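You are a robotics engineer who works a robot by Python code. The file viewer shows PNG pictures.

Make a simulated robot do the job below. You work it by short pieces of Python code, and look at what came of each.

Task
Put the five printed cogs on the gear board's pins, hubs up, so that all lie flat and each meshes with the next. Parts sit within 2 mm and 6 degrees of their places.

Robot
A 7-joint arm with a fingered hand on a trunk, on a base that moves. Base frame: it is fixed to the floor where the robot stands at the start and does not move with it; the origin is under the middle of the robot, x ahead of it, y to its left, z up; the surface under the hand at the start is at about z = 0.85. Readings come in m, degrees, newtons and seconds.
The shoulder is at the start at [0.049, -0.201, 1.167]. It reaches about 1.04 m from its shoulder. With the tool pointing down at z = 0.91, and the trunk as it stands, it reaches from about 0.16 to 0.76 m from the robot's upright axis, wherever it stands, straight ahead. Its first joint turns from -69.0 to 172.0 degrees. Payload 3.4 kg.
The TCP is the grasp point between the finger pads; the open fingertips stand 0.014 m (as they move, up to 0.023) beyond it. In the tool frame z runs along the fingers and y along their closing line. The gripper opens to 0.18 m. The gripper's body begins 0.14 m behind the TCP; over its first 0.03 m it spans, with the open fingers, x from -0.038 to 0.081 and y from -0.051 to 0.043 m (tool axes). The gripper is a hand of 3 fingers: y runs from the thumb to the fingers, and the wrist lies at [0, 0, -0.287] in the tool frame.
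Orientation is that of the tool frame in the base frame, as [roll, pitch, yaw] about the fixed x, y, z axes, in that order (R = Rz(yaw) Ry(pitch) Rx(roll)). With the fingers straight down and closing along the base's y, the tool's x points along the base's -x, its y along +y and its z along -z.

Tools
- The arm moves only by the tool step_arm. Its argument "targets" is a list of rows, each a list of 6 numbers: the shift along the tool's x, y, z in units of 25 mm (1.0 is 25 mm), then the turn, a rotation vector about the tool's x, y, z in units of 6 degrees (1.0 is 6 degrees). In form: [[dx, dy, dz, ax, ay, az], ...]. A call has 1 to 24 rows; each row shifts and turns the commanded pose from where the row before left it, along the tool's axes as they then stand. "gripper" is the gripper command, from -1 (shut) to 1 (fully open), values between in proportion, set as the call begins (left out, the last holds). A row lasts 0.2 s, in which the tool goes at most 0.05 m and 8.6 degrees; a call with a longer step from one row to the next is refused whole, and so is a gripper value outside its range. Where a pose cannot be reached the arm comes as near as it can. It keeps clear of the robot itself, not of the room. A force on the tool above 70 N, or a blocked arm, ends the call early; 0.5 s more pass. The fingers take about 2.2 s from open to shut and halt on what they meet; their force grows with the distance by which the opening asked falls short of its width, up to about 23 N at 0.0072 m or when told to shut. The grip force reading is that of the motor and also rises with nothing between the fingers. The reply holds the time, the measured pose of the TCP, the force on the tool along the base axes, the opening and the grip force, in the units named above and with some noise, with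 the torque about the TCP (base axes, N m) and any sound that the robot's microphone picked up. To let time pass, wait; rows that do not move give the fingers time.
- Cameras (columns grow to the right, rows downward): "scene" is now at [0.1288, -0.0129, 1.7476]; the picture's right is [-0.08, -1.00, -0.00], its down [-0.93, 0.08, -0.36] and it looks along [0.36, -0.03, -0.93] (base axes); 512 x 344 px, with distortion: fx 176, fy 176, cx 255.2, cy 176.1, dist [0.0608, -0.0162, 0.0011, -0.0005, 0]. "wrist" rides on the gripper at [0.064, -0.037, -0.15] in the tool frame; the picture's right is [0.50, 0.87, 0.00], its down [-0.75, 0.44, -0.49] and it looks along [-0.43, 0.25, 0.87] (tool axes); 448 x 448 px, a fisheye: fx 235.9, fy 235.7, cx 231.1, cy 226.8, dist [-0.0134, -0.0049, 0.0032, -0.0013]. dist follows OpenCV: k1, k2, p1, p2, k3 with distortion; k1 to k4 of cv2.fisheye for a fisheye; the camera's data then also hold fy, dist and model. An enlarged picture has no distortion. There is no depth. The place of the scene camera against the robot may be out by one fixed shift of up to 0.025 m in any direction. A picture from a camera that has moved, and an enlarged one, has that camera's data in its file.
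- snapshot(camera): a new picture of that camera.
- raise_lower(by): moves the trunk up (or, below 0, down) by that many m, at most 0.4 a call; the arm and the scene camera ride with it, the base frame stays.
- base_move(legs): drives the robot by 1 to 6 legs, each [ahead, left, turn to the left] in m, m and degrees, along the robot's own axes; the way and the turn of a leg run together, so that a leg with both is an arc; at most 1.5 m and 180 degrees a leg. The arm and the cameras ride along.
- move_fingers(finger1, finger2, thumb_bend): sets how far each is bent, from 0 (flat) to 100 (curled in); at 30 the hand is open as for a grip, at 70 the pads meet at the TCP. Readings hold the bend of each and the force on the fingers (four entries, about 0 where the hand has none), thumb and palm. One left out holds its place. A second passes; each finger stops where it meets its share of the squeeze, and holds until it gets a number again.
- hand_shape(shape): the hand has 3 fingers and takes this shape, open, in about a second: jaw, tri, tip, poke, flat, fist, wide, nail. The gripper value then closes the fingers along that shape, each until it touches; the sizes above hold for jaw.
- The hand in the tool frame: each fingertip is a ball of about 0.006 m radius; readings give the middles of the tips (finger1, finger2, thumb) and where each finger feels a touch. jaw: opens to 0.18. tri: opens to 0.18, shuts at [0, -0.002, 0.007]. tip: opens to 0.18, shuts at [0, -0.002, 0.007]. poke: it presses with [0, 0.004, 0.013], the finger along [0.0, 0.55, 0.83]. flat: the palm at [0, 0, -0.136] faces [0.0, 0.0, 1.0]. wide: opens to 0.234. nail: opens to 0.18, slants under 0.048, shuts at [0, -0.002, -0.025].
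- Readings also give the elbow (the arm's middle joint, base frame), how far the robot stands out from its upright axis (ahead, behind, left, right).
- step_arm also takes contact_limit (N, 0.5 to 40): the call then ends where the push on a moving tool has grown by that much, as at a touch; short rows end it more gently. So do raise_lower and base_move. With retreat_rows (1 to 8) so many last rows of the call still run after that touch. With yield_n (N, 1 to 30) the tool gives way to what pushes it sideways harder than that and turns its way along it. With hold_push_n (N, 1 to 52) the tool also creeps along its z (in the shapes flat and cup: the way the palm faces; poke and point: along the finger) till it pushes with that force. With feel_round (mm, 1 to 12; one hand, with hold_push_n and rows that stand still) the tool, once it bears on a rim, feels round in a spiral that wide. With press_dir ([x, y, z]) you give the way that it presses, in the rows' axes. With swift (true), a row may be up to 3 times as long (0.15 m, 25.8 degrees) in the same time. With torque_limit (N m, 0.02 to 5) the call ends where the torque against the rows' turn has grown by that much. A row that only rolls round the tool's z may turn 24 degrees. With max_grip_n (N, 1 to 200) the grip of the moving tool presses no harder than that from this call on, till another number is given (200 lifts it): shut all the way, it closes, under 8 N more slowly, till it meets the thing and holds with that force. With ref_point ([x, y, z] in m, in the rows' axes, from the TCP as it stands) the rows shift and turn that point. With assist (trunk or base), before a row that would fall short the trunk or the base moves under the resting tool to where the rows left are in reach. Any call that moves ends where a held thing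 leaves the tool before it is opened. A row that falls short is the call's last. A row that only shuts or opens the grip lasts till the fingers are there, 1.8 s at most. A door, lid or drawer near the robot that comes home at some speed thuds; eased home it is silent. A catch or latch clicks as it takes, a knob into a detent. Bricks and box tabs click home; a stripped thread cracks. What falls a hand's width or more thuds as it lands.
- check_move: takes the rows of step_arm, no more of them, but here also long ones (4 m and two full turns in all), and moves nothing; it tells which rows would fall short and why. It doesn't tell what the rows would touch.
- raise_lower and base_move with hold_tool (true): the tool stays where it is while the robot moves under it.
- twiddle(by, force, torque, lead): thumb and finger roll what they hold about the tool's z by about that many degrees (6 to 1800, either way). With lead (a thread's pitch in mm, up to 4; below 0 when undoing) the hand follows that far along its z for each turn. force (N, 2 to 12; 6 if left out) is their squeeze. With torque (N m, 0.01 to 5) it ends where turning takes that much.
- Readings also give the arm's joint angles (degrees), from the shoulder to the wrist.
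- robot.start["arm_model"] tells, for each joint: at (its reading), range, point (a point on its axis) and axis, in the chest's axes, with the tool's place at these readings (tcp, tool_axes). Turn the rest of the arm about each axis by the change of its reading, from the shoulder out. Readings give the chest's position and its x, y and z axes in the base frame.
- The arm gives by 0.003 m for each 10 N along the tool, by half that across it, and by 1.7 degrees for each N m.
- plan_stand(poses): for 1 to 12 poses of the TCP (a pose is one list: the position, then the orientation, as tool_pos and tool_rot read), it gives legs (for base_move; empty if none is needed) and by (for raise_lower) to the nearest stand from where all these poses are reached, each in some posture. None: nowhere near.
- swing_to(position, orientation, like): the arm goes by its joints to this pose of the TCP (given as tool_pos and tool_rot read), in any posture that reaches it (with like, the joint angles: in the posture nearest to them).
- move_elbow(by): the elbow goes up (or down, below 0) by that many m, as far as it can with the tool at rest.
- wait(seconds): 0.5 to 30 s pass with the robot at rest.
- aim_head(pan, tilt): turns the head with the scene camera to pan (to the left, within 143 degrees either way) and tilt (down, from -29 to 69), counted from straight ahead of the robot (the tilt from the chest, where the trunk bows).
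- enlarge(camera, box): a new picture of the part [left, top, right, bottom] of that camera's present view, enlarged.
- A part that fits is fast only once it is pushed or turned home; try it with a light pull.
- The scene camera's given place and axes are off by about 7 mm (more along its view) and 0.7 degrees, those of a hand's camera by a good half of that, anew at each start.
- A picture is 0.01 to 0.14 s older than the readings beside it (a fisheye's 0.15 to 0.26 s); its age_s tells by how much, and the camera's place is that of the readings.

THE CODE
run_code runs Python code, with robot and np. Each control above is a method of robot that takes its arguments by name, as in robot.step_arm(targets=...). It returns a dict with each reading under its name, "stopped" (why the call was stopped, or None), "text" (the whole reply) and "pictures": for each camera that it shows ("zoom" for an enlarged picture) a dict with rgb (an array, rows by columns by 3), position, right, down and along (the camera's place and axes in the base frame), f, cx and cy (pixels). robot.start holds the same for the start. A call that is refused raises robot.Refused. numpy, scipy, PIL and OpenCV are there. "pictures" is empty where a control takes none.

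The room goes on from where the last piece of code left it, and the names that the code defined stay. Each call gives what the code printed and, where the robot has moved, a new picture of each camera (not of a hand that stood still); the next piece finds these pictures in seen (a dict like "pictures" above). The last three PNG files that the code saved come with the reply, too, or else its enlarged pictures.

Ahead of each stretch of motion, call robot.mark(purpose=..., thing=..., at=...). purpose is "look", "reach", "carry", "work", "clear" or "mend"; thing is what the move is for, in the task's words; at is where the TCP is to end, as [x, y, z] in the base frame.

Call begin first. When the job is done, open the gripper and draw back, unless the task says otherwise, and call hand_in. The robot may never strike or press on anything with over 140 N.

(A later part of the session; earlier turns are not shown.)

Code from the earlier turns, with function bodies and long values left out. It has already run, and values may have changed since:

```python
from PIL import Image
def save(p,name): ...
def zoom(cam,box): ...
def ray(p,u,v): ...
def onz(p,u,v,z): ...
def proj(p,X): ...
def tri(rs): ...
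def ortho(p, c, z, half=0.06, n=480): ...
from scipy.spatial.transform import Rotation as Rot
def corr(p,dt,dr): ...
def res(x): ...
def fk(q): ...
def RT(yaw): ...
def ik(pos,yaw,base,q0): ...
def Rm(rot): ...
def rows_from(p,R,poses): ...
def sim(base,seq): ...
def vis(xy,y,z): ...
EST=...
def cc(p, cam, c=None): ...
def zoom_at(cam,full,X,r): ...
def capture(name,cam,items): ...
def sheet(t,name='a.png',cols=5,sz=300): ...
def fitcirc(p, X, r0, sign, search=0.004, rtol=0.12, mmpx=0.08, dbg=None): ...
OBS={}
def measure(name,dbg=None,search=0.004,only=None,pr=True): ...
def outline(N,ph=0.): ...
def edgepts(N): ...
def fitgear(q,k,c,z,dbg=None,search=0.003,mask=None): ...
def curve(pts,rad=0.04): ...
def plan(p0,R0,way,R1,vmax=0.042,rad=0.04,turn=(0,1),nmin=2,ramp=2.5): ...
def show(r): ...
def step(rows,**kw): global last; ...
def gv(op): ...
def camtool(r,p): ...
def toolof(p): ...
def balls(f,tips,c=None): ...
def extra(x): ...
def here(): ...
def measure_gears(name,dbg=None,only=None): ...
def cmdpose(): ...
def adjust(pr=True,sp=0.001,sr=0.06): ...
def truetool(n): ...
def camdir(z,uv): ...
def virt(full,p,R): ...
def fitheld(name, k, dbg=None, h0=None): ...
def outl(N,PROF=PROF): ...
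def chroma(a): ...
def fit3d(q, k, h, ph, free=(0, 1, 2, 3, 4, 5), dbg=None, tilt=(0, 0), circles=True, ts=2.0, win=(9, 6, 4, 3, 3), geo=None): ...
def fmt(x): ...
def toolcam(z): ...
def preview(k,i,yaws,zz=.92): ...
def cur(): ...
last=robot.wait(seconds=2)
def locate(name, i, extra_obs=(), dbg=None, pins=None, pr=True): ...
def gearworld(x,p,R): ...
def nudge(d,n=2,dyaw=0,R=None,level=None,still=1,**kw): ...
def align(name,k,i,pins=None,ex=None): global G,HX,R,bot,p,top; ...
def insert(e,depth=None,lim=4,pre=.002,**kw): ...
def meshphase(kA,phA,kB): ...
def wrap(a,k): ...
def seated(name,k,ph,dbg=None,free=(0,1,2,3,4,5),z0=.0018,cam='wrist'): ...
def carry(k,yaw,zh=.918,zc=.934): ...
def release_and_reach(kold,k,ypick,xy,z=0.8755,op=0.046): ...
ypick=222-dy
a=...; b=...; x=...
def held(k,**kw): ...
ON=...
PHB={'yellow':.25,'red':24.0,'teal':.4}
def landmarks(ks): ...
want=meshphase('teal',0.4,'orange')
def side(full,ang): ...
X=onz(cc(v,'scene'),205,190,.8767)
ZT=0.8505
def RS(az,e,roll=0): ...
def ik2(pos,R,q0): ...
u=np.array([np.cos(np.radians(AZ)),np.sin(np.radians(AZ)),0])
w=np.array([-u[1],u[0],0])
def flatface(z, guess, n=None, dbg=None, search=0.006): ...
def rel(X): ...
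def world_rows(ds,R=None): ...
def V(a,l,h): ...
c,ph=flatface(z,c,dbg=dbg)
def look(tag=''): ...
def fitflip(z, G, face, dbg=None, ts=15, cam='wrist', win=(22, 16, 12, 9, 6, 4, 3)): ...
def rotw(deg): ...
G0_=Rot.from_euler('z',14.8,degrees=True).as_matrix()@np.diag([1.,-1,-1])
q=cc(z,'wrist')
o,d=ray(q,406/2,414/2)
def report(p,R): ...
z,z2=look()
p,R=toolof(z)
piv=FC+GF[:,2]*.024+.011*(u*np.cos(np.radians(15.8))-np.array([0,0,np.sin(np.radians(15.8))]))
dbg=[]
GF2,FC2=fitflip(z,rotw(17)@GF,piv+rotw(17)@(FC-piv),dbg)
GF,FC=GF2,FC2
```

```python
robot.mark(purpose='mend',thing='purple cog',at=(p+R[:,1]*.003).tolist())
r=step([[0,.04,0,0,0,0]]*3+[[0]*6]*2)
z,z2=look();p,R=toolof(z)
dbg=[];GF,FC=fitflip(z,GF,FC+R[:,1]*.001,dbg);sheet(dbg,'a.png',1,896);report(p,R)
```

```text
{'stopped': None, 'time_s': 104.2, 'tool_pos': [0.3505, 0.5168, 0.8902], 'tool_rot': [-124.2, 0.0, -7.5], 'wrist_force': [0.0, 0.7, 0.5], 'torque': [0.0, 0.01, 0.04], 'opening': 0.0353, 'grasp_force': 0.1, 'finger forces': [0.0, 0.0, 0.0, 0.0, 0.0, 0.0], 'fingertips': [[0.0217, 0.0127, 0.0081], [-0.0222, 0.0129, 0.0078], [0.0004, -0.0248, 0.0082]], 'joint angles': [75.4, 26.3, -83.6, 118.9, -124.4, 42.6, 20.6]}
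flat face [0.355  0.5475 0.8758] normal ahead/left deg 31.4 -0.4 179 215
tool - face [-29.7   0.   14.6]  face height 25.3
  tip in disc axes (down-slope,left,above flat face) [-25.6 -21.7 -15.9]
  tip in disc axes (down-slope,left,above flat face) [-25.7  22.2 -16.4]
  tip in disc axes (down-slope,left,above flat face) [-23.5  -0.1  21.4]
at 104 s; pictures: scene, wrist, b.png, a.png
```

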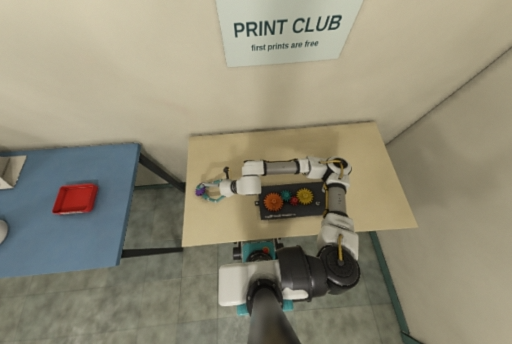

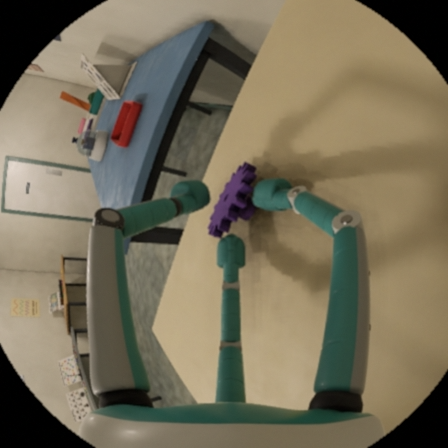

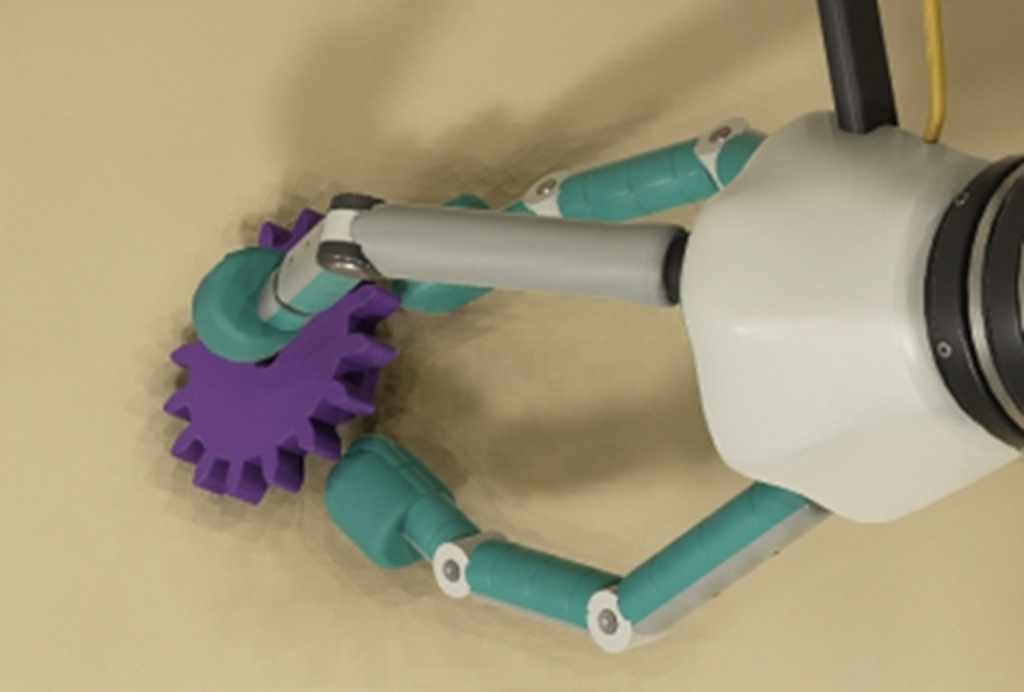

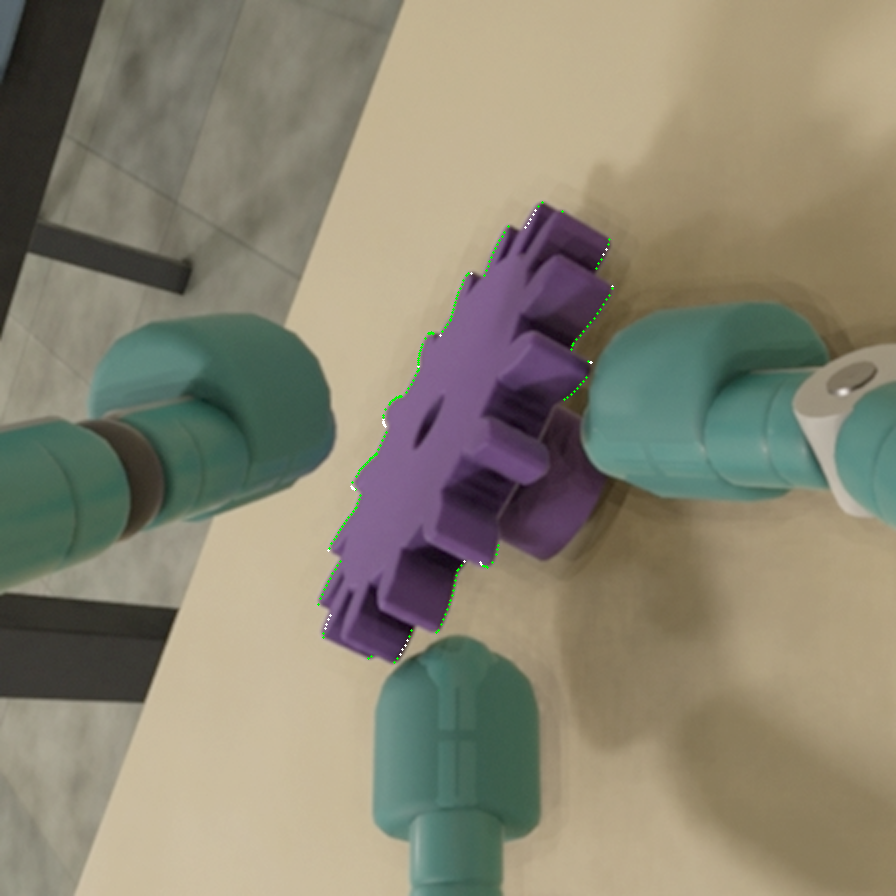

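```python
robot.mark(purpose='mend',thing='purple cog',at=(p+R[:,1]*.004+R[:,2]*.0065).tolist())
r=step([[0,.09,.04,0,0,0],[0,.05,.11,0,0,0],[0,.02,.11,0,0,0]],contact_limit=3)
r=step([[0]*6]*7,gripper=-1,max_grip_n=6);print(r.get('touch'))
z,z2=look();p,R=toolof(z)
dbg=[];GF,FC=fitflip(z,GF,FC,dbg);sheet(dbg,'a.png',1,896);report(p,R)
```

```text
{'stopped': None, 'time_s': 105.3, 'tool_pos': [0.3513, 0.5209, 0.8841], 'tool_rot': [-124.2, 0.1, -7.5], 'wrist_force': [0.6, -0.8, 0.5], 'torque': [0.01, -0.01, -0.02], 'opening': 0.0353, 'grasp_force': 0.0, 'finger forces': [0.1, 0.0, 0.0, 0.0, 0.0, 0.0], 'fingertips': [[0.0217, 0.0127, 0.0081], [-0.0222, 0.0129, 0.0078], [0.0004, -0.0248, 0.0082]], 'joint angles': [74.7, 25.9, -83.9, 118.3, -125.1, 42.3, 20.4]}
{'stopped': None, 'time_s': 107.6, 'tool_pos': [0.3515, 0.521, 0.8841], 'tool_rot': [-124.2, 0.0, -7.5], 'wrist_force': [1.2, 0.6, -0.6], 'torque': [-0.01, 0.01, 0.02], 'opening': 0.0076, 'grasp_force': 5.9, 'finger forces': [5.4, 4.8, 0.1, 0.0, 7.9, 0.0], 'fingertips': [[0.0054, 0.0058, 0.0072], [-0.006, 0.0049, 0.0072], [0.0006, -0.0119, 0.0066]], 'joint angles': [74.7, 25.9, -83.9, 118.3, -125.1, 42.2, 20.4]}
[[0.0031, 0.0025, 0.0067], [-0.0035, 0.0015, 0.0064], [-0.0007, -0.0089, 0.0081]]
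flat face [0.3554 0.5454 0.8777] normal ahead/left deg 32.3 -0.2 82 94
tool - face [-24.6   1.    7. ]  face height 27.2
  tip in disc axes (down-slope,left,above flat face) [-17.6  -4.4 -13.3]
  tip in disc axes (down-slope,left,above flat face) [-17.5   7.  -12.4]
  tip in disc axes (down-slope,left,above flat face) [-17.6   0.5   4.4]
at 108 s; pictures: scene, wrist, b.png, a.png
```

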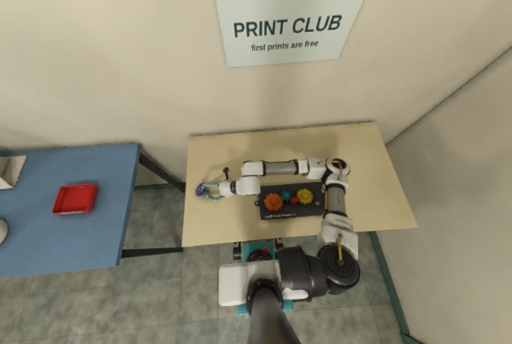

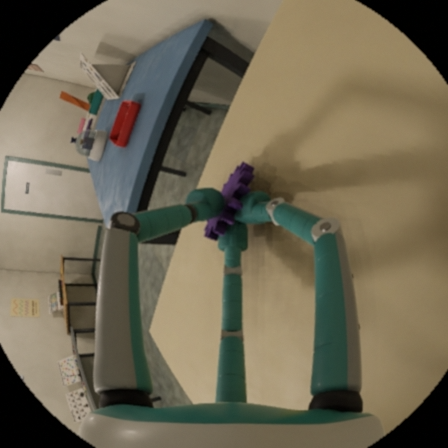

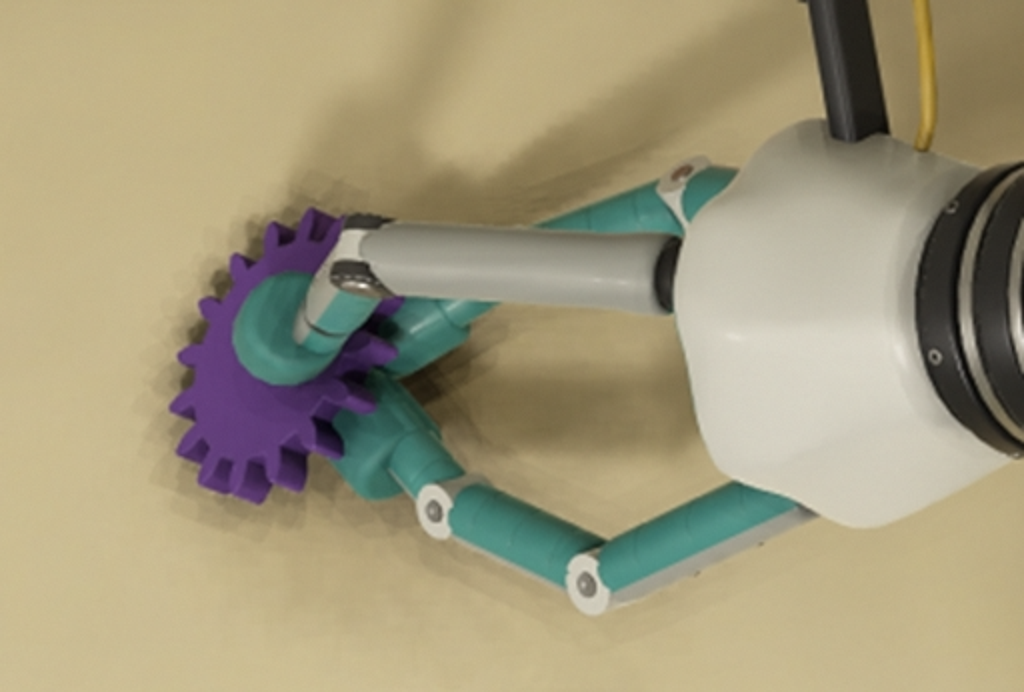

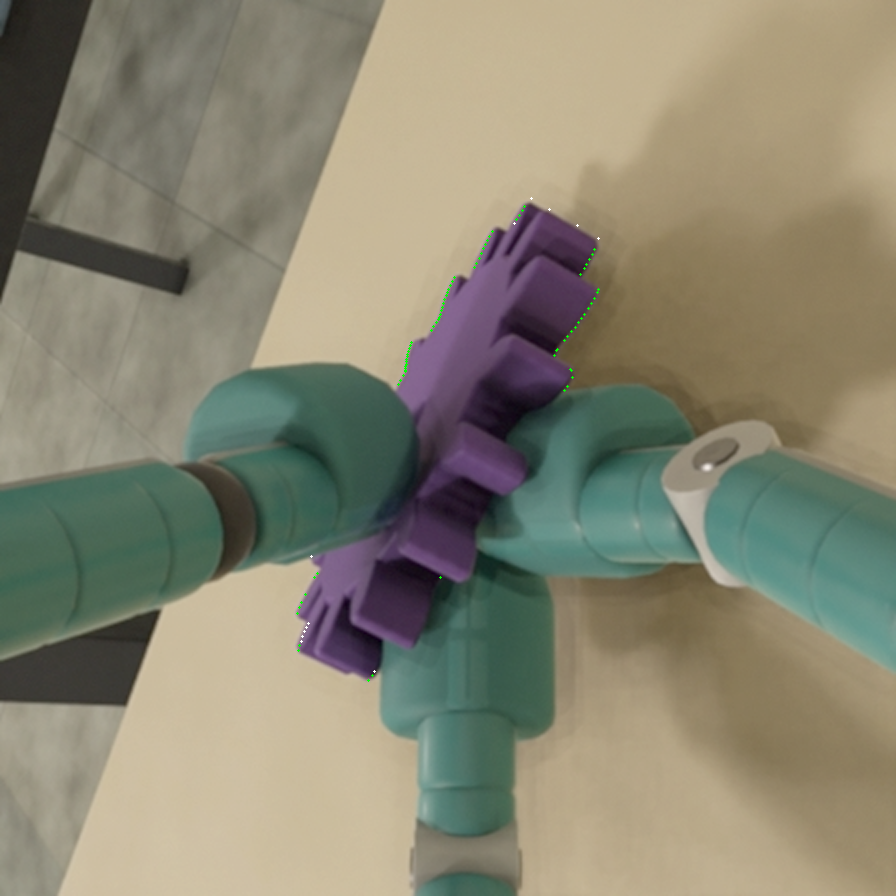

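```python
GT,FT_=R.T@GF,R.T@(FC-p);print('in tool',FT_*1e3,GT[:,2])
p0,R0=cur();tgt=np.array([0.41,0.445,0.935])
rows=plan(p0,R0,[p0+V(-10,0,45),tgt],RS(76,38),rad=.035,vmax=.02,ramp=3,turn=(.3,1))
c=robot.check_move(targets=rows)['text'];print(len(rows),c[:50]);assert c.startswith('every row')
robot.mark(purpose='mend',thing='purple cog',at=tgt.tolist())
r=step(rows);print(r['elbow'])
z=zoom('wrist',[160,135,300,275]);p,R=toolof(z)
dbg=[];GF,FC=fitflip(z,R@GT,p+R@FT_,dbg);sheet(dbg,'a.png',1,896);GT,FT_=R.T@GF,R.T@(FC-p);print('in tool',FT_*1e3,GT[:,2])
```

```text
in tool [ 1.1184 -8.0712 24.3126] [-0.0046  0.9994  0.0335]
10 every row is in reach
fingertips at the last pose,
{'stopped': None, 'time_s': 110.1, 'tool_pos': [0.4087, 0.4445, 0.9344], 'tool_rot': [-128.0, 0.0, -14.1], 'wrist_force': [0.1, 0.3, -0.5], 'torque': [0.0, 0.01, 0.0], 'opening': 0.0074, 'grasp_force': 6.0, 'finger forces': [6.2, 5.6, 0.0, 0.0, 7.5, 0.1], 'fingertips': [[0.0044, 0.005, 0.0061], [-0.0049, 0.0042, 0.0052], [0.0006, -0.0119, 0.0066]], 'joint angles': [82.2, 36.3, -80.6, 121.0, -113.1, 46.4, 18.0]}
[0.3785, -0.128, 1.0956]
flat face [0.418  0.4589 0.9354] normal ahead/left deg 40.2 -5.2 62 65
in tool [ 5.2615 -9.3977 12.5259] [-0.0169  0.999  -0.0418]
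at 110 s; pictures: scene, wrist, a.png
```

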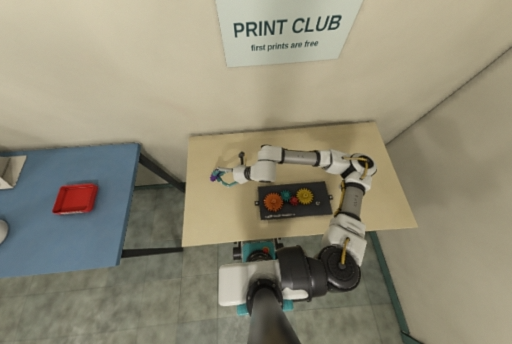

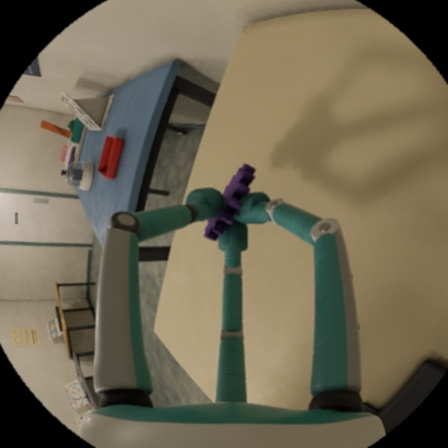

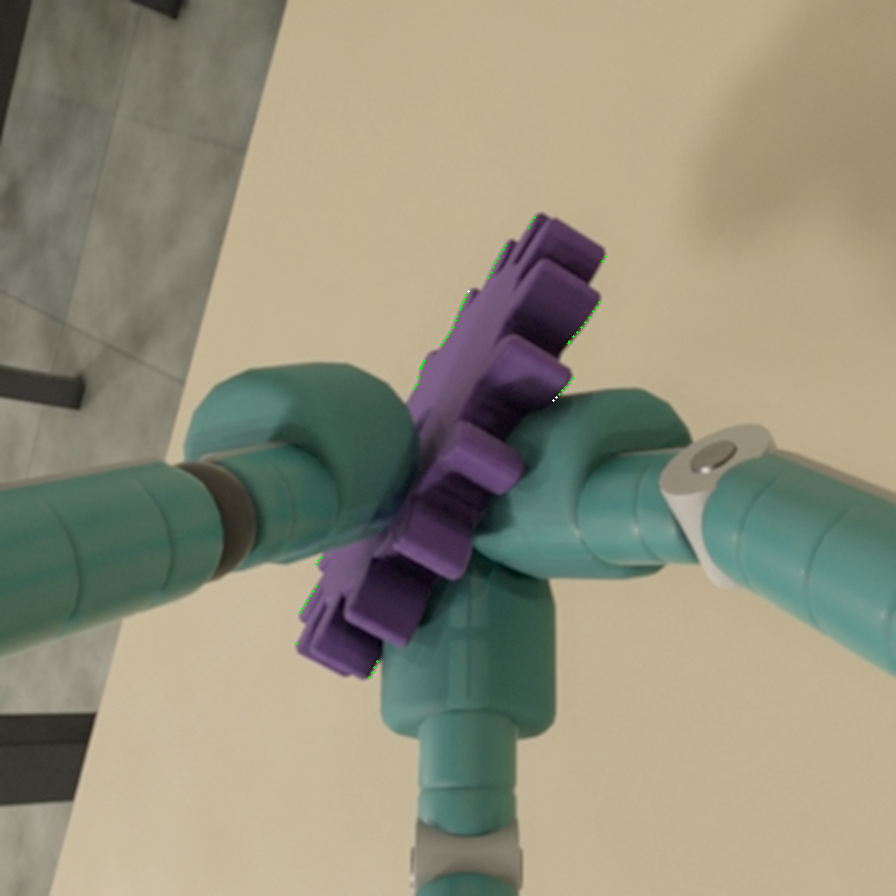

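```python
FT_=np.array([.001,-.008,.0243])
p0,R0=cur();tgt=np.array([0.485,0.36,0.925]);n=24
k_=np.arange(n)+.5;w_=np.minimum(1,np.minimum(k_,n-k_)/2);us=np.cumsum(w_)/w_.sum()
poses=[(p0+(tgt-p0)*t+[0,0,.012*np.sin(np.pi*t)],RS(76-14*t,38+2*t,-180*t)) for t in us]
rows=rows_from(p0,R0,poses);print(max(np.linalg.norm(r_[3:]) for r_ in rows)*6)
c=robot.check_move(targets=rows)['text'];print(c);assert c.startswith('every row')
robot.mark(purpose='mend',thing='purple cog',at=tgt.tolist())
r=step(rows);print(r['elbow'])
z=zoom('wrist',[160,135,300,275]);p,R=toolof(z);Image.fromarray(z['rgb']).resize((896,896),Image.BICUBIC).save('a.png')
f=robot.snapshot(camera='scene')['pictures']['scene'];z2=zoom_at('scene',f,p,.08);Image.fromarray(z2['rgb']).resize((1024,692),Image.BICUBIC).save('b.png')
```

```text
7.80540834992085
every row is in reach
fingertips at the last pose, as now bent (base frame): [[0.486, 0.369, 0.925], [0.494, 0.364, 0.925], [0.485, 0.357, 0.912]]
{'stopped': None, 'time_s': 115.6, 'tool_pos': [0.4844, 0.3592, 0.9248], 'tool_rot': [129.9, 0.0, 152.0], 'wrist_force': [0.1, 0.2, 0.2], 'torque': [0.0, 0.0, -0.01], 'opening': 0.0079, 'grasp_force': 6.1, 'finger forces': [6.4, 5.0, 0.0, 0.0, 8.5, 0.0], 'fingertips': [[0.0045, 0.0049, 0.0055], [-0.0064, 0.0055, 0.0057], [0.0006, -0.0119, 0.0066]], 'joint angles': [117.8, 39.8, -118.5, 121.9, -119.5, 26.2, -132.7]}
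[0.3557, -0.1508, 1.2691]
at 116 s; pictures: scene, wrist, a.png, b.png
```

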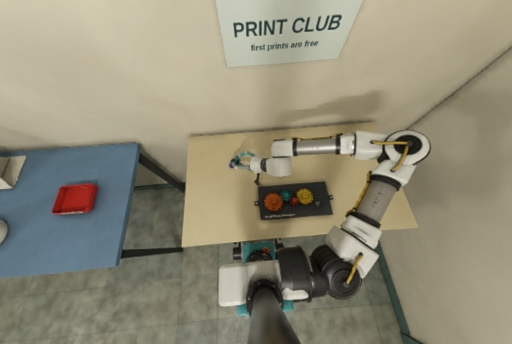

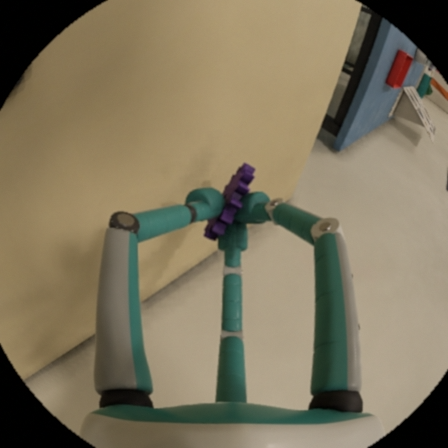

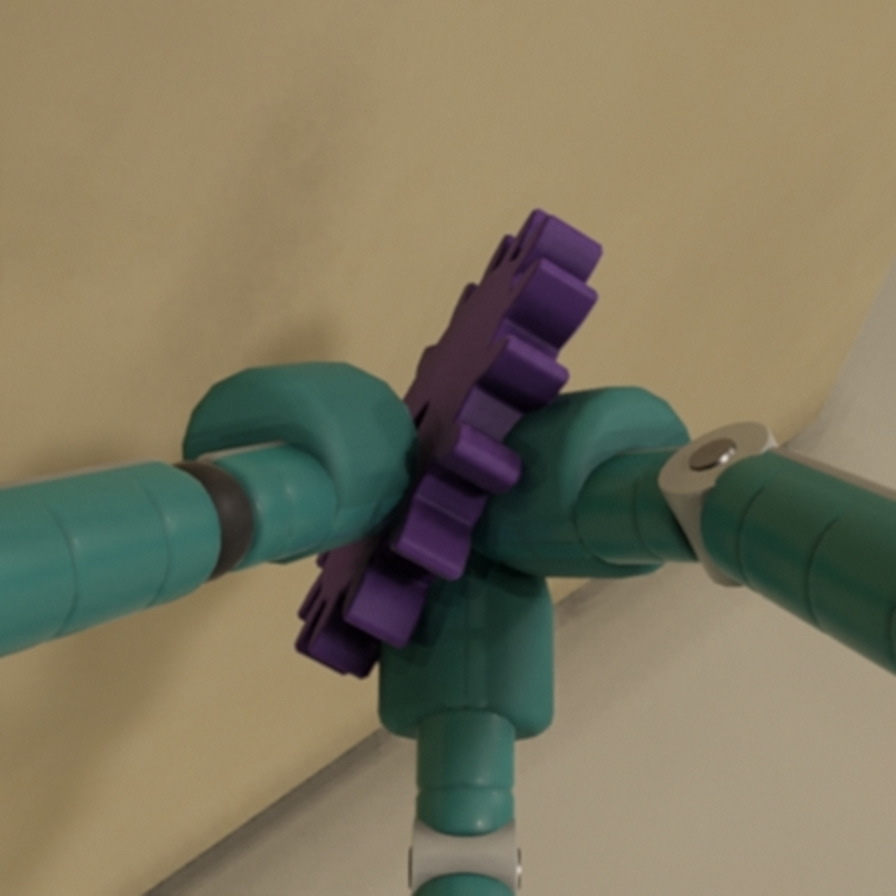

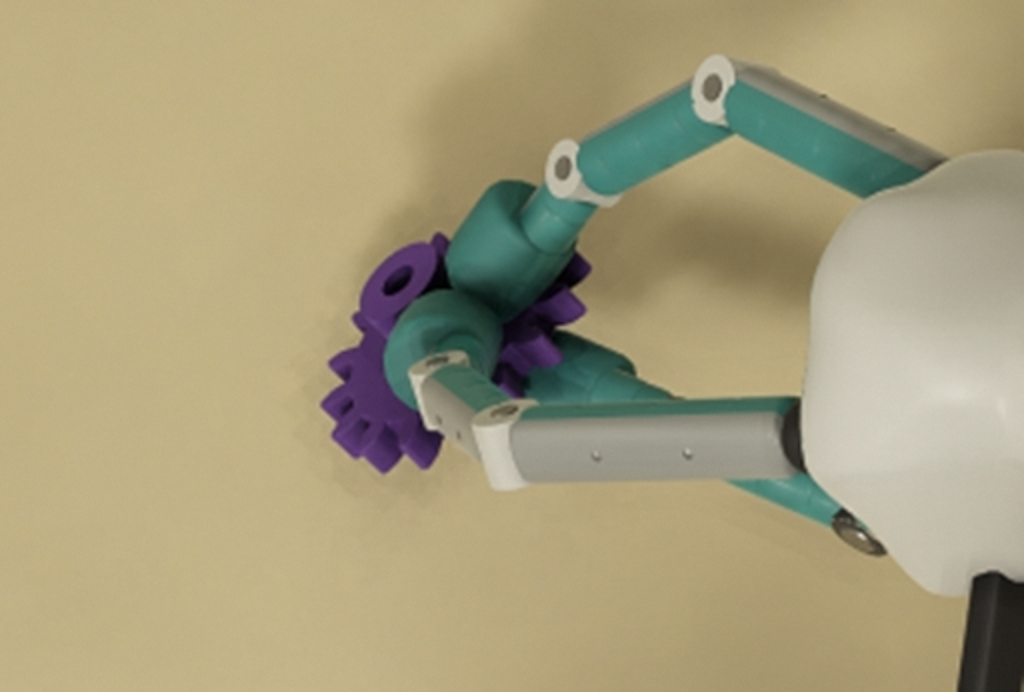

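```python
p0,R0=cur();u=np.array([np.cos(np.radians(62)),np.sin(np.radians(62)),0]);w=np.array([-u[1],u[0],0])
dz=(p0[2]-0.8935)*1e3
robot.mark(purpose='mend',thing='purple cog',at=[*p0[:2],.8935])
r=step(world_rows([V(0,0,-dz/7)]*7),contact_limit=2.5)
r=step([[0]*6]*2,gripper=gv(.026))
z=zoom('wrist',[160,135,300,275]);p,R=toolof(z);Image.fromarray(z['rgb']).resize((896,896),Image.BICUBIC).save('a.png')
f=robot.snapshot(camera='scene')['pictures']['scene'];z2=zoom_at('scene',f,p,.08);Image.fromarray(z2['rgb']).resize((1024,692),Image.BICUBIC).save('b.png')
```

```text
{'stopped': None, 'time_s': 117.4, 'tool_pos': [0.4866, 0.3584, 0.893], 'tool_rot': [129.8, 0.1, 152.1], 'wrist_force': [-0.5, 0.0, -0.6], 'torque': [0.02, 0.0, 0.05], 'opening': 0.0079, 'grasp_force': 6.0, 'finger forces': [6.5, 5.0, 0.0, 0.0, 8.2, 0.0], 'fingertips': [[0.0045, 0.0049, 0.0055], [-0.0064, 0.0055, 0.0057], [0.0006, -0.0119, 0.0066]], 'joint angles': [112.2, 40.1, -116.9, 121.5, -126.0, 27.2, -130.5]}
{'stopped': None, 'time_s': 118.8, 'tool_pos': [0.4863, 0.3585, 0.8928], 'tool_rot': [129.8, 0.1, 152.1], 'wrist_force': [0.0, -0.7, -0.7], 'torque': [0.0, -0.02, -0.01], 'opening': 0.0258, 'grasp_force': 0.1, 'finger forces': [0.0, 0.0, 0.0, 0.1, 0.1, 0.0], 'fingertips': [[0.0159, 0.0094, 0.0083], [-0.0172, 0.0088, 0.0079], [0.0, -0.0207, 0.0075]], 'joint angles': [112.2, 40.1, -116.8, 121.6, -126.0, 27.2, -130.4]}
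at 119 s; pictures: scene, wrist, a.png, b.png
```

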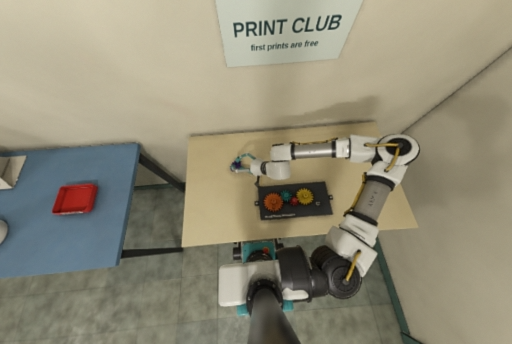

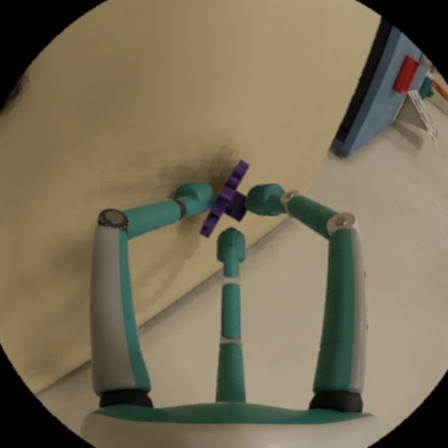

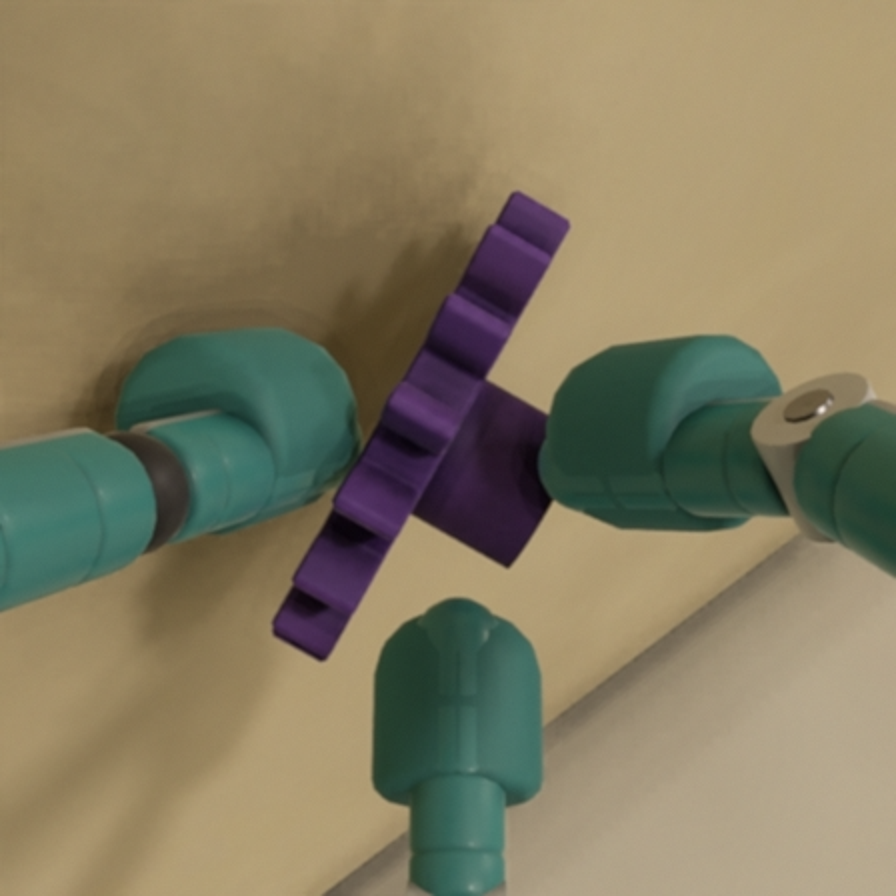

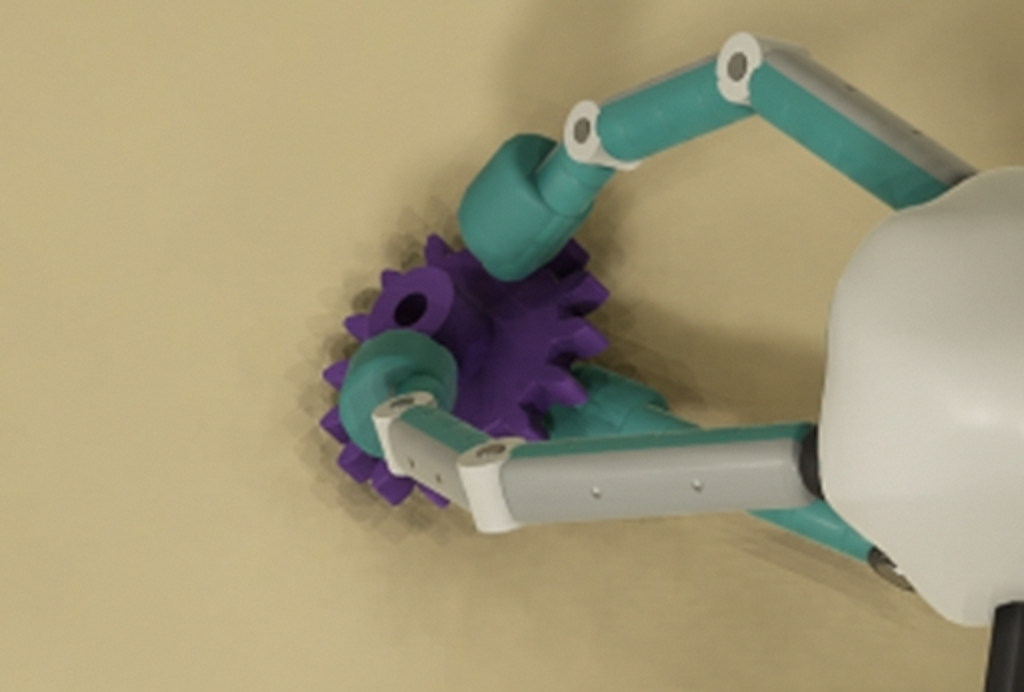

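```python
robot.mark(purpose='mend',thing='purple cog',at=(p+V(-36,0,8)).tolist())
r=step(world_rows([V(-8,0,0),V(-11,0,1),V(-10,0,3),V(-7,0,4)])+[[0]*6]);print(r['text'][-200:])
z=zoom('wrist',[150,110,300,260]);p,R=toolof(z);Image.fromarray(z['rgb']).resize((896,896),Image.BICUBIC).save('a.png')
f=robot.snapshot(camera='scene')['pictures']['scene'];z2=zoom_at('scene',f,p+V(30,0,-20),.08);Image.fromarray(z2['rgb']).resize((1024,692),Image.BICUBIC).save('b.png')
```

```text
{'stopped': None, 'time_s': 120.1, 'tool_pos': [0.4692, 0.3273, 0.901], 'tool_rot': [129.7, 0.1, 152.1], 'wrist_force': [-0.2, -0.1, 0.0], 'torque': [-0.05, -0.02, 0.04], 'opening': 0.024, 'grasp_force': 0.1, 'finger forces': [0.0, 0.0, 0.1, 0.1, 0.0, 0.0], 'fingertips': [[0.017, 0.009, 0.0085], [-0.0172, 0.0088, 0.0079], [-0.0007, -0.0196, 0.0085]], 'joint angles': [113.0, 45.2, -119.2, 125.3, -126.5, 26.2, -132.2]}
tands out: [0.548, 0.274, 0.258, 0.54]
chest position: [-0.0009, 0.2346, 1.1757]
chest axes: [[0.9908, 0.0992, -0.092], [-0.0992, 0.9951, 0.0041], [0.0919, 0.005, 0.9958]]
head pan, tilt: [-4.6, 68.8]
at 120 s; pictures: scene, wrist, a.png, b.png
```

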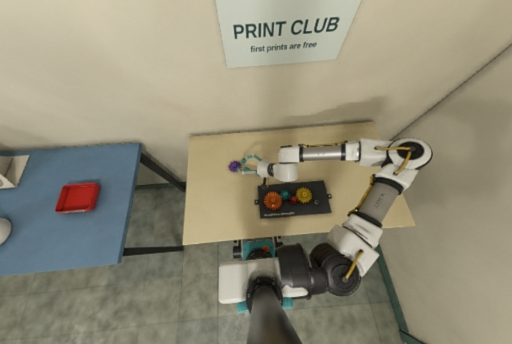

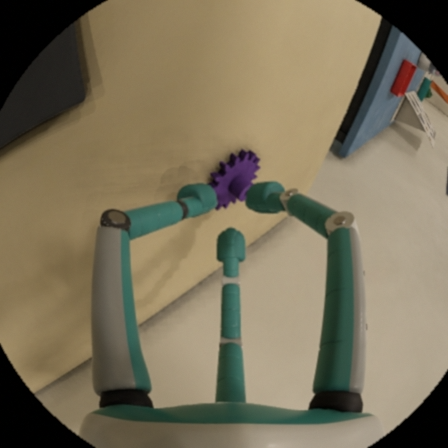

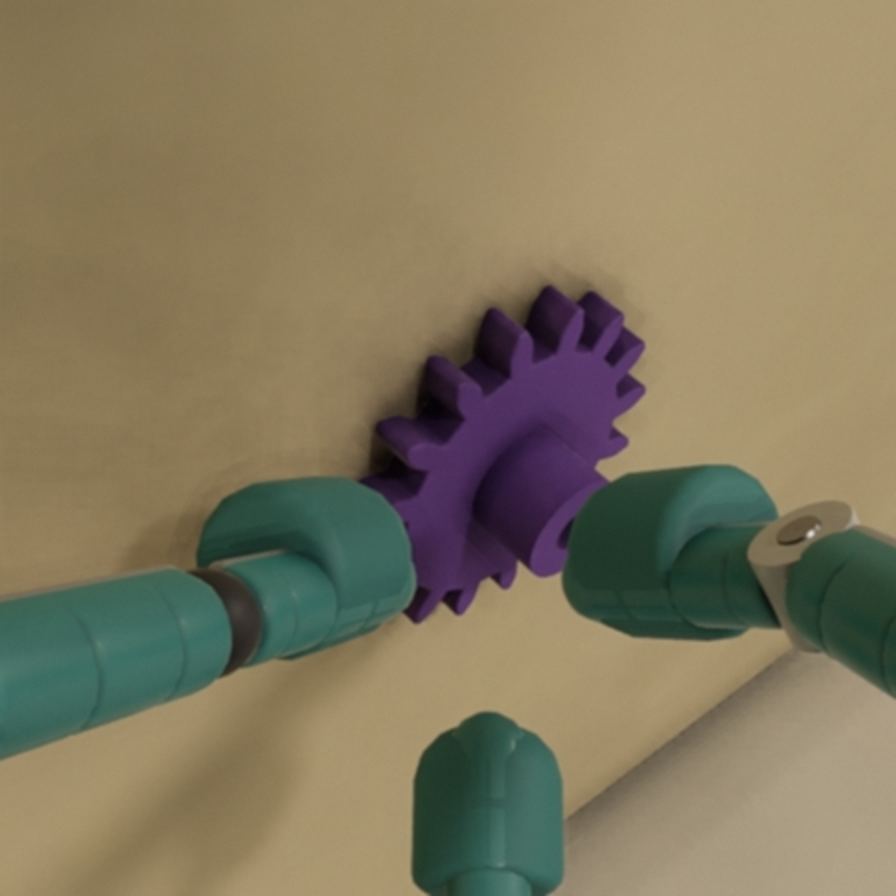

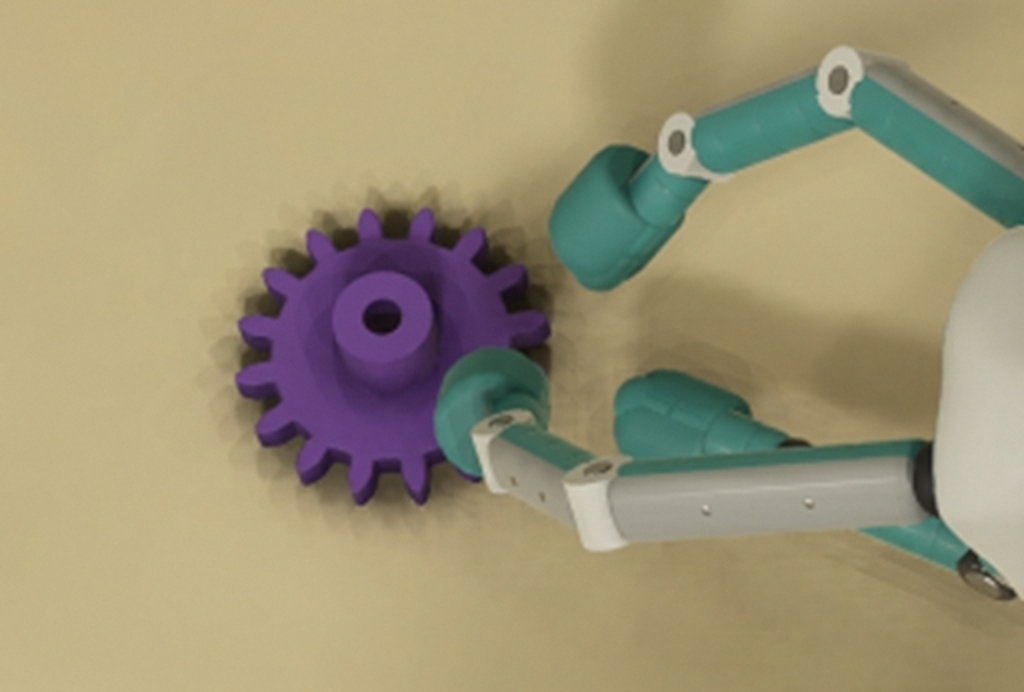

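```python
v=capture('s6','scene',['p4']);measure('s6')
off=np.mean([onz(cc(OBS['s6',f_][0],'scene'),*OBS['s6',f_][1],EST[f_][2])-EST[f_] for f_ in('w4','t4')],0)
q=cc(z2,'scene');X=onz(q,382/2,316/2,.8767);x,a,b=fit3d(q,'purple',X,fitgear(q,'purple',X,X[2]-.0164)[1],free=(0,1,3,4,5));print(fmt(x),a,b,off)
PXY=(x[:3]-off)[:2];PPH=np.degrees(x[5])
for k,ph_ in (('orange',14),('teal',.5),('red',24),('yellow',.3)): xx=seated('s6',k,ph_,cam='scene',free=(0,1,3,4,5));PHB[k]=np.degrees(xx[5])
want=meshphase('yellow',PHB['yellow'],'purple');yplace=45
ypick=105+wrap((PPH-want+yplace)-105,'purple');print(PXY,PPH,want,ypick)
p0,R0=cur();tgt=np.array([*PXY,.876])
rows=plan(p0,R0,[[*(p0[:2]*.7+tgt[:2]*.3),.935],[*tgt[:2],.935],tgt],RT(ypick),rad=[.02,.025],turn=(.03,.7),vmax=.02,ramp=2.5)
c=robot.check_move(targets=rows)['text'];print(len(rows),c);assert c.startswith('every row')
robot.mark(purpose='reach',thing='purple cog',at=tgt.tolist())
r=step(rows+[[0]*6]*(len(rows)<24),gripper=gv(.046));print(tgt,here()[0],r['elbow'])
dbg=[];HX=held('purple',ph=(PPH-ypick)%22.5,dbg=dbg,h0=(0,0,0));sheet(dbg,'b.png',1,700)
```

```text
s6 w4 [-0.06 -0.02] 8.96 0.68
s6 t4 [0.02 0.  ] 2.76 0.5
Traceback (most recent call last):
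  File "code65", line 3, in <module>
    off=np.mean([onz(cc(OBS['s6',f_][0],'scene'),*OBS['s6',f_][1],EST[f_][2])-EST[f_] for f_ in('w4','t4')],0)
                        ~~~^^^^^^^^^
KeyError: ('s6', 't4')
at 120 s; pictures: 365_zoom.png
```

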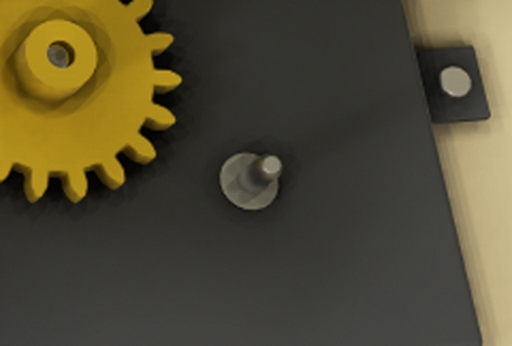

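```python
q=cc(z2,'scene');X=onz(q,382/2,316/2,.8767);x,a,b=fit3d(q,'purple',X,fitgear(q,'purple',X,X[2]-.0164)[1],free=(0,1,3,4,5));print(fmt(x),a,b)
PXY=x[:2].copy();PPH=np.degrees(x[5])
for k,ph_ in (('orange',14),('teal',.5),('red',24),('yellow',.3)): xx=seated('s6',k,ph_,cam='scene',free=(0,1,3,4,5));PHB[k]=np.degrees(xx[5])
want=meshphase('yellow',PHB['yellow'],'purple');yplace=45
ypick=105+wrap((PPH-want+yplace)-105,'purple');print(PXY,PPH,want,ypick)
p0,R0=cur();tgt=np.array([*PXY,.876])
rows=plan(p0,R0,[[*(p0[:2]*.7+tgt[:2]*.3),.935],[*tgt[:2],.935],tgt],RT(ypick),rad=[.02,.025],turn=(.03,.7),vmax=.02,ramp=2.5)
c=robot.check_move(targets=rows)['text'];print(len(rows),c);assert c.startswith('every row')
robot.mark(purpose='reach',thing='purple cog',at=tgt.tolist())
r=step(rows+[[0]*6]*(len(rows)<24),gripper=gv(.046));print(tgt,here()[0],r['elbow'])
dbg=[];HX=held('purple',ph=(PPH-ypick)%22.5,dbg=dbg,h0=(0,0,0));sheet(dbg,'b.png',1,700)
```

```text
h [489.53 381.19 876.7 ] tilt [0.01 0.2 ] ph 12.86 geo [16.42  7.6  10.91  4.25 -0.2   0.33] 456 491
on pin orange off [-0.26 -0.43  1.8 ] tilt [ 0.07 -0.24] phase 13.95 556 692
on pin teal off [-0.25 -0.49  1.8 ] tilt [ 0.06 -0.4 ] phase 0.54 335 418
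on pin red off [-0.26 -0.49  1.8 ] tilt [-0.18  0.32] phase 23.81 292 346
on pin yellow off [-0.12 -0.66  1.8 ] tilt [-0.09 -0.22] phase 0.29 458 556
[0.4895 0.3812] 12.863084705868697 22.019934448667968 103.34315025720073
17 every row is in reach
fingertips at the last pose, as now bent (base frame): [[0.495, 0.4, 0.869], [0.503, 0.367, 0.869], [0.471, 0.377, 0.869]]
{'stopped': None, 'time_s': 123.9, 'tool_pos': [0.4892, 0.3809, 0.8764], 'tool_rot': [-179.9, 0.1, 103.4], 'wrist_force': [-0.1, -1.2, -0.3], 'torque': [-0.01, 0.02, -0.02], 'opening': 0.0443, 'grasp_force': 0.0, 'finger forces': [0.0, 0.0, 0.0, 0.1, 0.0, 0.0], 'fingertips': [[0.025, 0.0137, 0.0083], [-0.0258, 0.0157, 0.008], [0.0006, -0.0306, 0.0078]], 'joint angles': [114.0, 7.4, -118.9, 81.1, -66.0, 68.6, -123.4]}
[0.4895 0.3812 0.876 ] [0.4895 0.3815 0.8775] [0.4079, 0.0583, 1.2855]
held purple h [-1.79  0.09 -1.09] tilt [-0.02 -0.13] ph 21.77 g 341 451 hole only [-0.98  0.58  0.76]
at 124 s; pictures: scene, wrist, b.png
```

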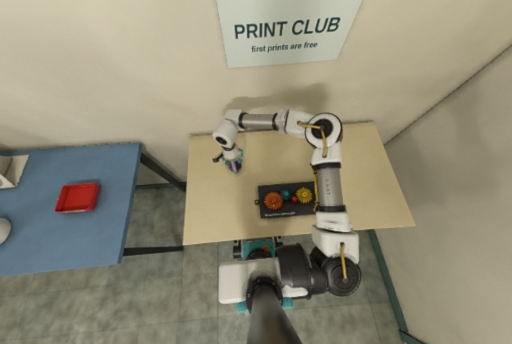

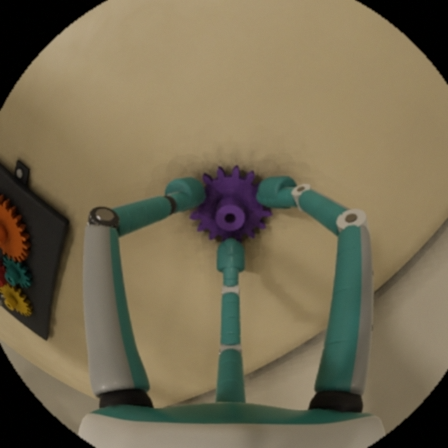

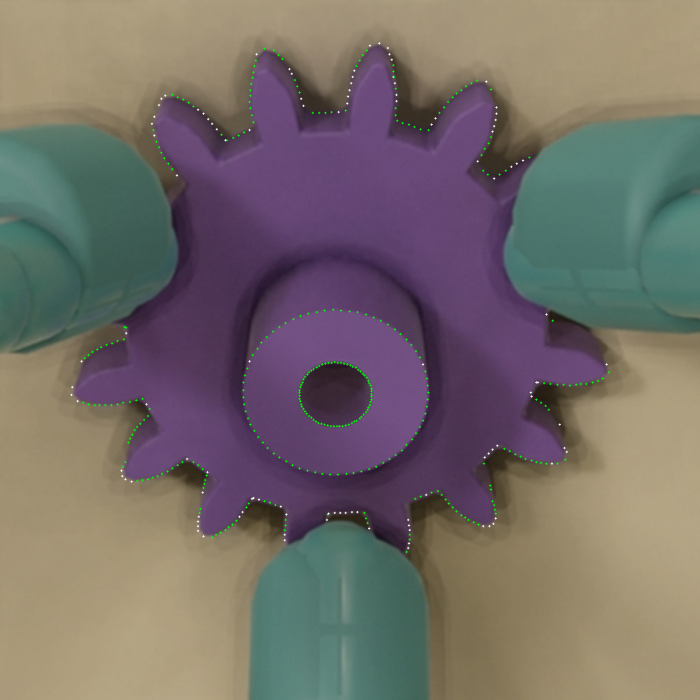

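```python
robot.mark(purpose='reach',thing='purple cog',at=[0.49,0.38,0.875])
r=step([[-.0018/.025,0,.0013/.025,0,0,0]]+[[0]*6]*6,gripper=-1,max_grip_n=6);print(r.get('touch'))
dbg=[];HX=held('purple',ph=np.degrees(HX[5]),dbg=dbg);sheet(dbg,'b.png',1,700)
```

```text
{'stopped': None, 'time_s': 125.5, 'tool_pos': [0.4916, 0.3807, 0.8741], 'tool_rot': [-179.9, 0.1, 103.4], 'wrist_force': [-0.1, -0.3, 1.0], 'torque': [-0.02, 0.02, 0.0], 'opening': 0.0161, 'grasp_force': 5.5, 'finger forces': [5.9, 5.2, 0.1, 0.0, 6.4, 0.0], 'fingertips': [[0.0136, 0.0073, 0.0091], [-0.0131, 0.008, 0.007], [0.0001, -0.0137, 0.0072]], 'joint angles': [113.8, 7.6, -119.0, 81.1, -66.2, 68.5, -123.5]}
[[0.0103, 0.0047, 0.0082], [-0.0101, 0.0048, 0.0071], [0.0001, -0.0101, 0.0071]]
held purple h [-0.34 -0.3   2.48] tilt [0.41 0.06] ph 21.41 g 295 376 hole only [0.56 0.24 4.51]
at 126 s; pictures: scene, wrist, b.png
```

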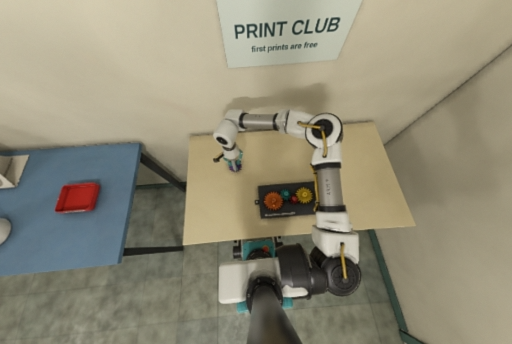

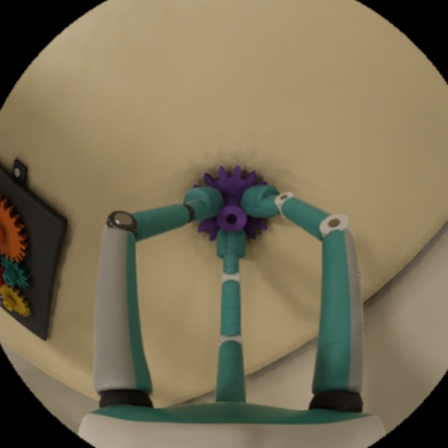

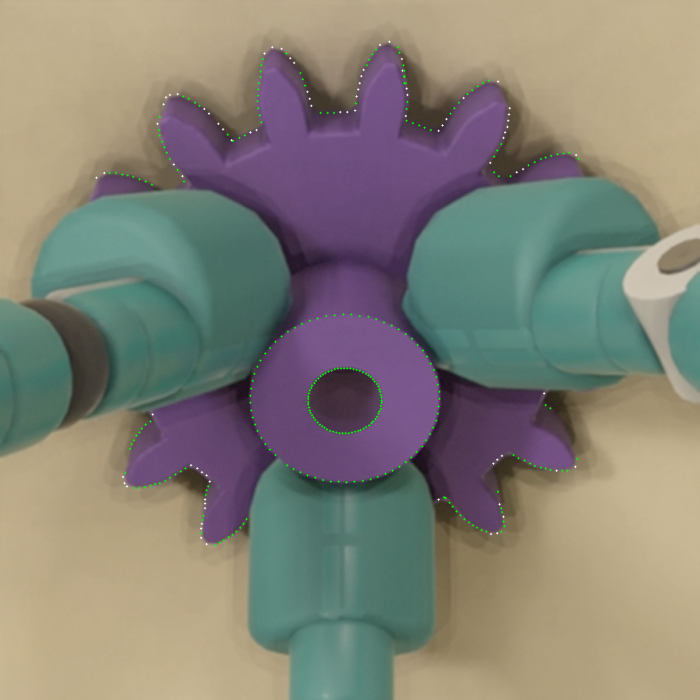

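```python
ON['orange']=EST['t0']+[-.0003,0,.002]
yaw=45+wrap(want-np.degrees(HX[5])-45,'purple');print(yaw)
r=carry('purple',yaw,zh=.918,zc=.936);print(r['elbow'])
e=align('w20','purple',4,pins=(),ex=landmarks(('yellow','red','teal')))
z=zoom('wrist',[150,60,310,220]);Image.fromarray(z['rgb']).resize((896,896),Image.BICUBIC).save('a.png')
```

```text
45.614462230387474
20 every row is in reach
fingertips at the last pose, as now be
{'stopped': None, 'time_s': 130.0, 'tool_pos': [0.2941, -0.0416, 0.9197], 'tool_rot': [179.7, 0.1, 45.7], 'wrist_force': [0.5, 0.0, -1.0], 'torque': [0.02, -0.01, -0.01], 'opening': 0.0163, 'grasp_force': 6.0, 'finger forces': [5.6, 5.1, 0.0, 0.1, 7.0, 0.1], 'fingertips': [[0.0127, 0.0067, 0.0076], [-0.0125, 0.0066, 0.0078], [0.0001, -0.0137, 0.0072]], 'joint angles': [135.1, 90.1, -122.3, 137.3, -85.0, 95.4, -82.5]}
[0.1039, -0.3379, 1.1786]
 landmark yellow [-0.95 -2.21  0.  ] phase 0.28 636 756
 landmark red [-0.5  -3.09  0.  ] phase 24.07 291 369
 landmark teal [-0.95 -3.73  0.  ] phase 0.49 285 433
located with 3 points; shift [ 0.05 -0.7  -3.9 ] [ 0.013  0.004 -0.007] max res mm 0.04 tool [ 0.2941 -0.0399  0.9221] [179.7507   0.0112  45.5341]
held purple h [-0.08  0.49  2.89] tilt [-0.22 -0.22] ph 23.18 g 324 385 hole only [0.63 0.91 4.47]
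bore bottom - pin tip [-0.81  0.15 11.26] top [-1.01  0.23 35.26] axis [-0.0083  0.0031  1.    ] phase 1.21
at 130 s; pictures: scene, wrist, a.png
```

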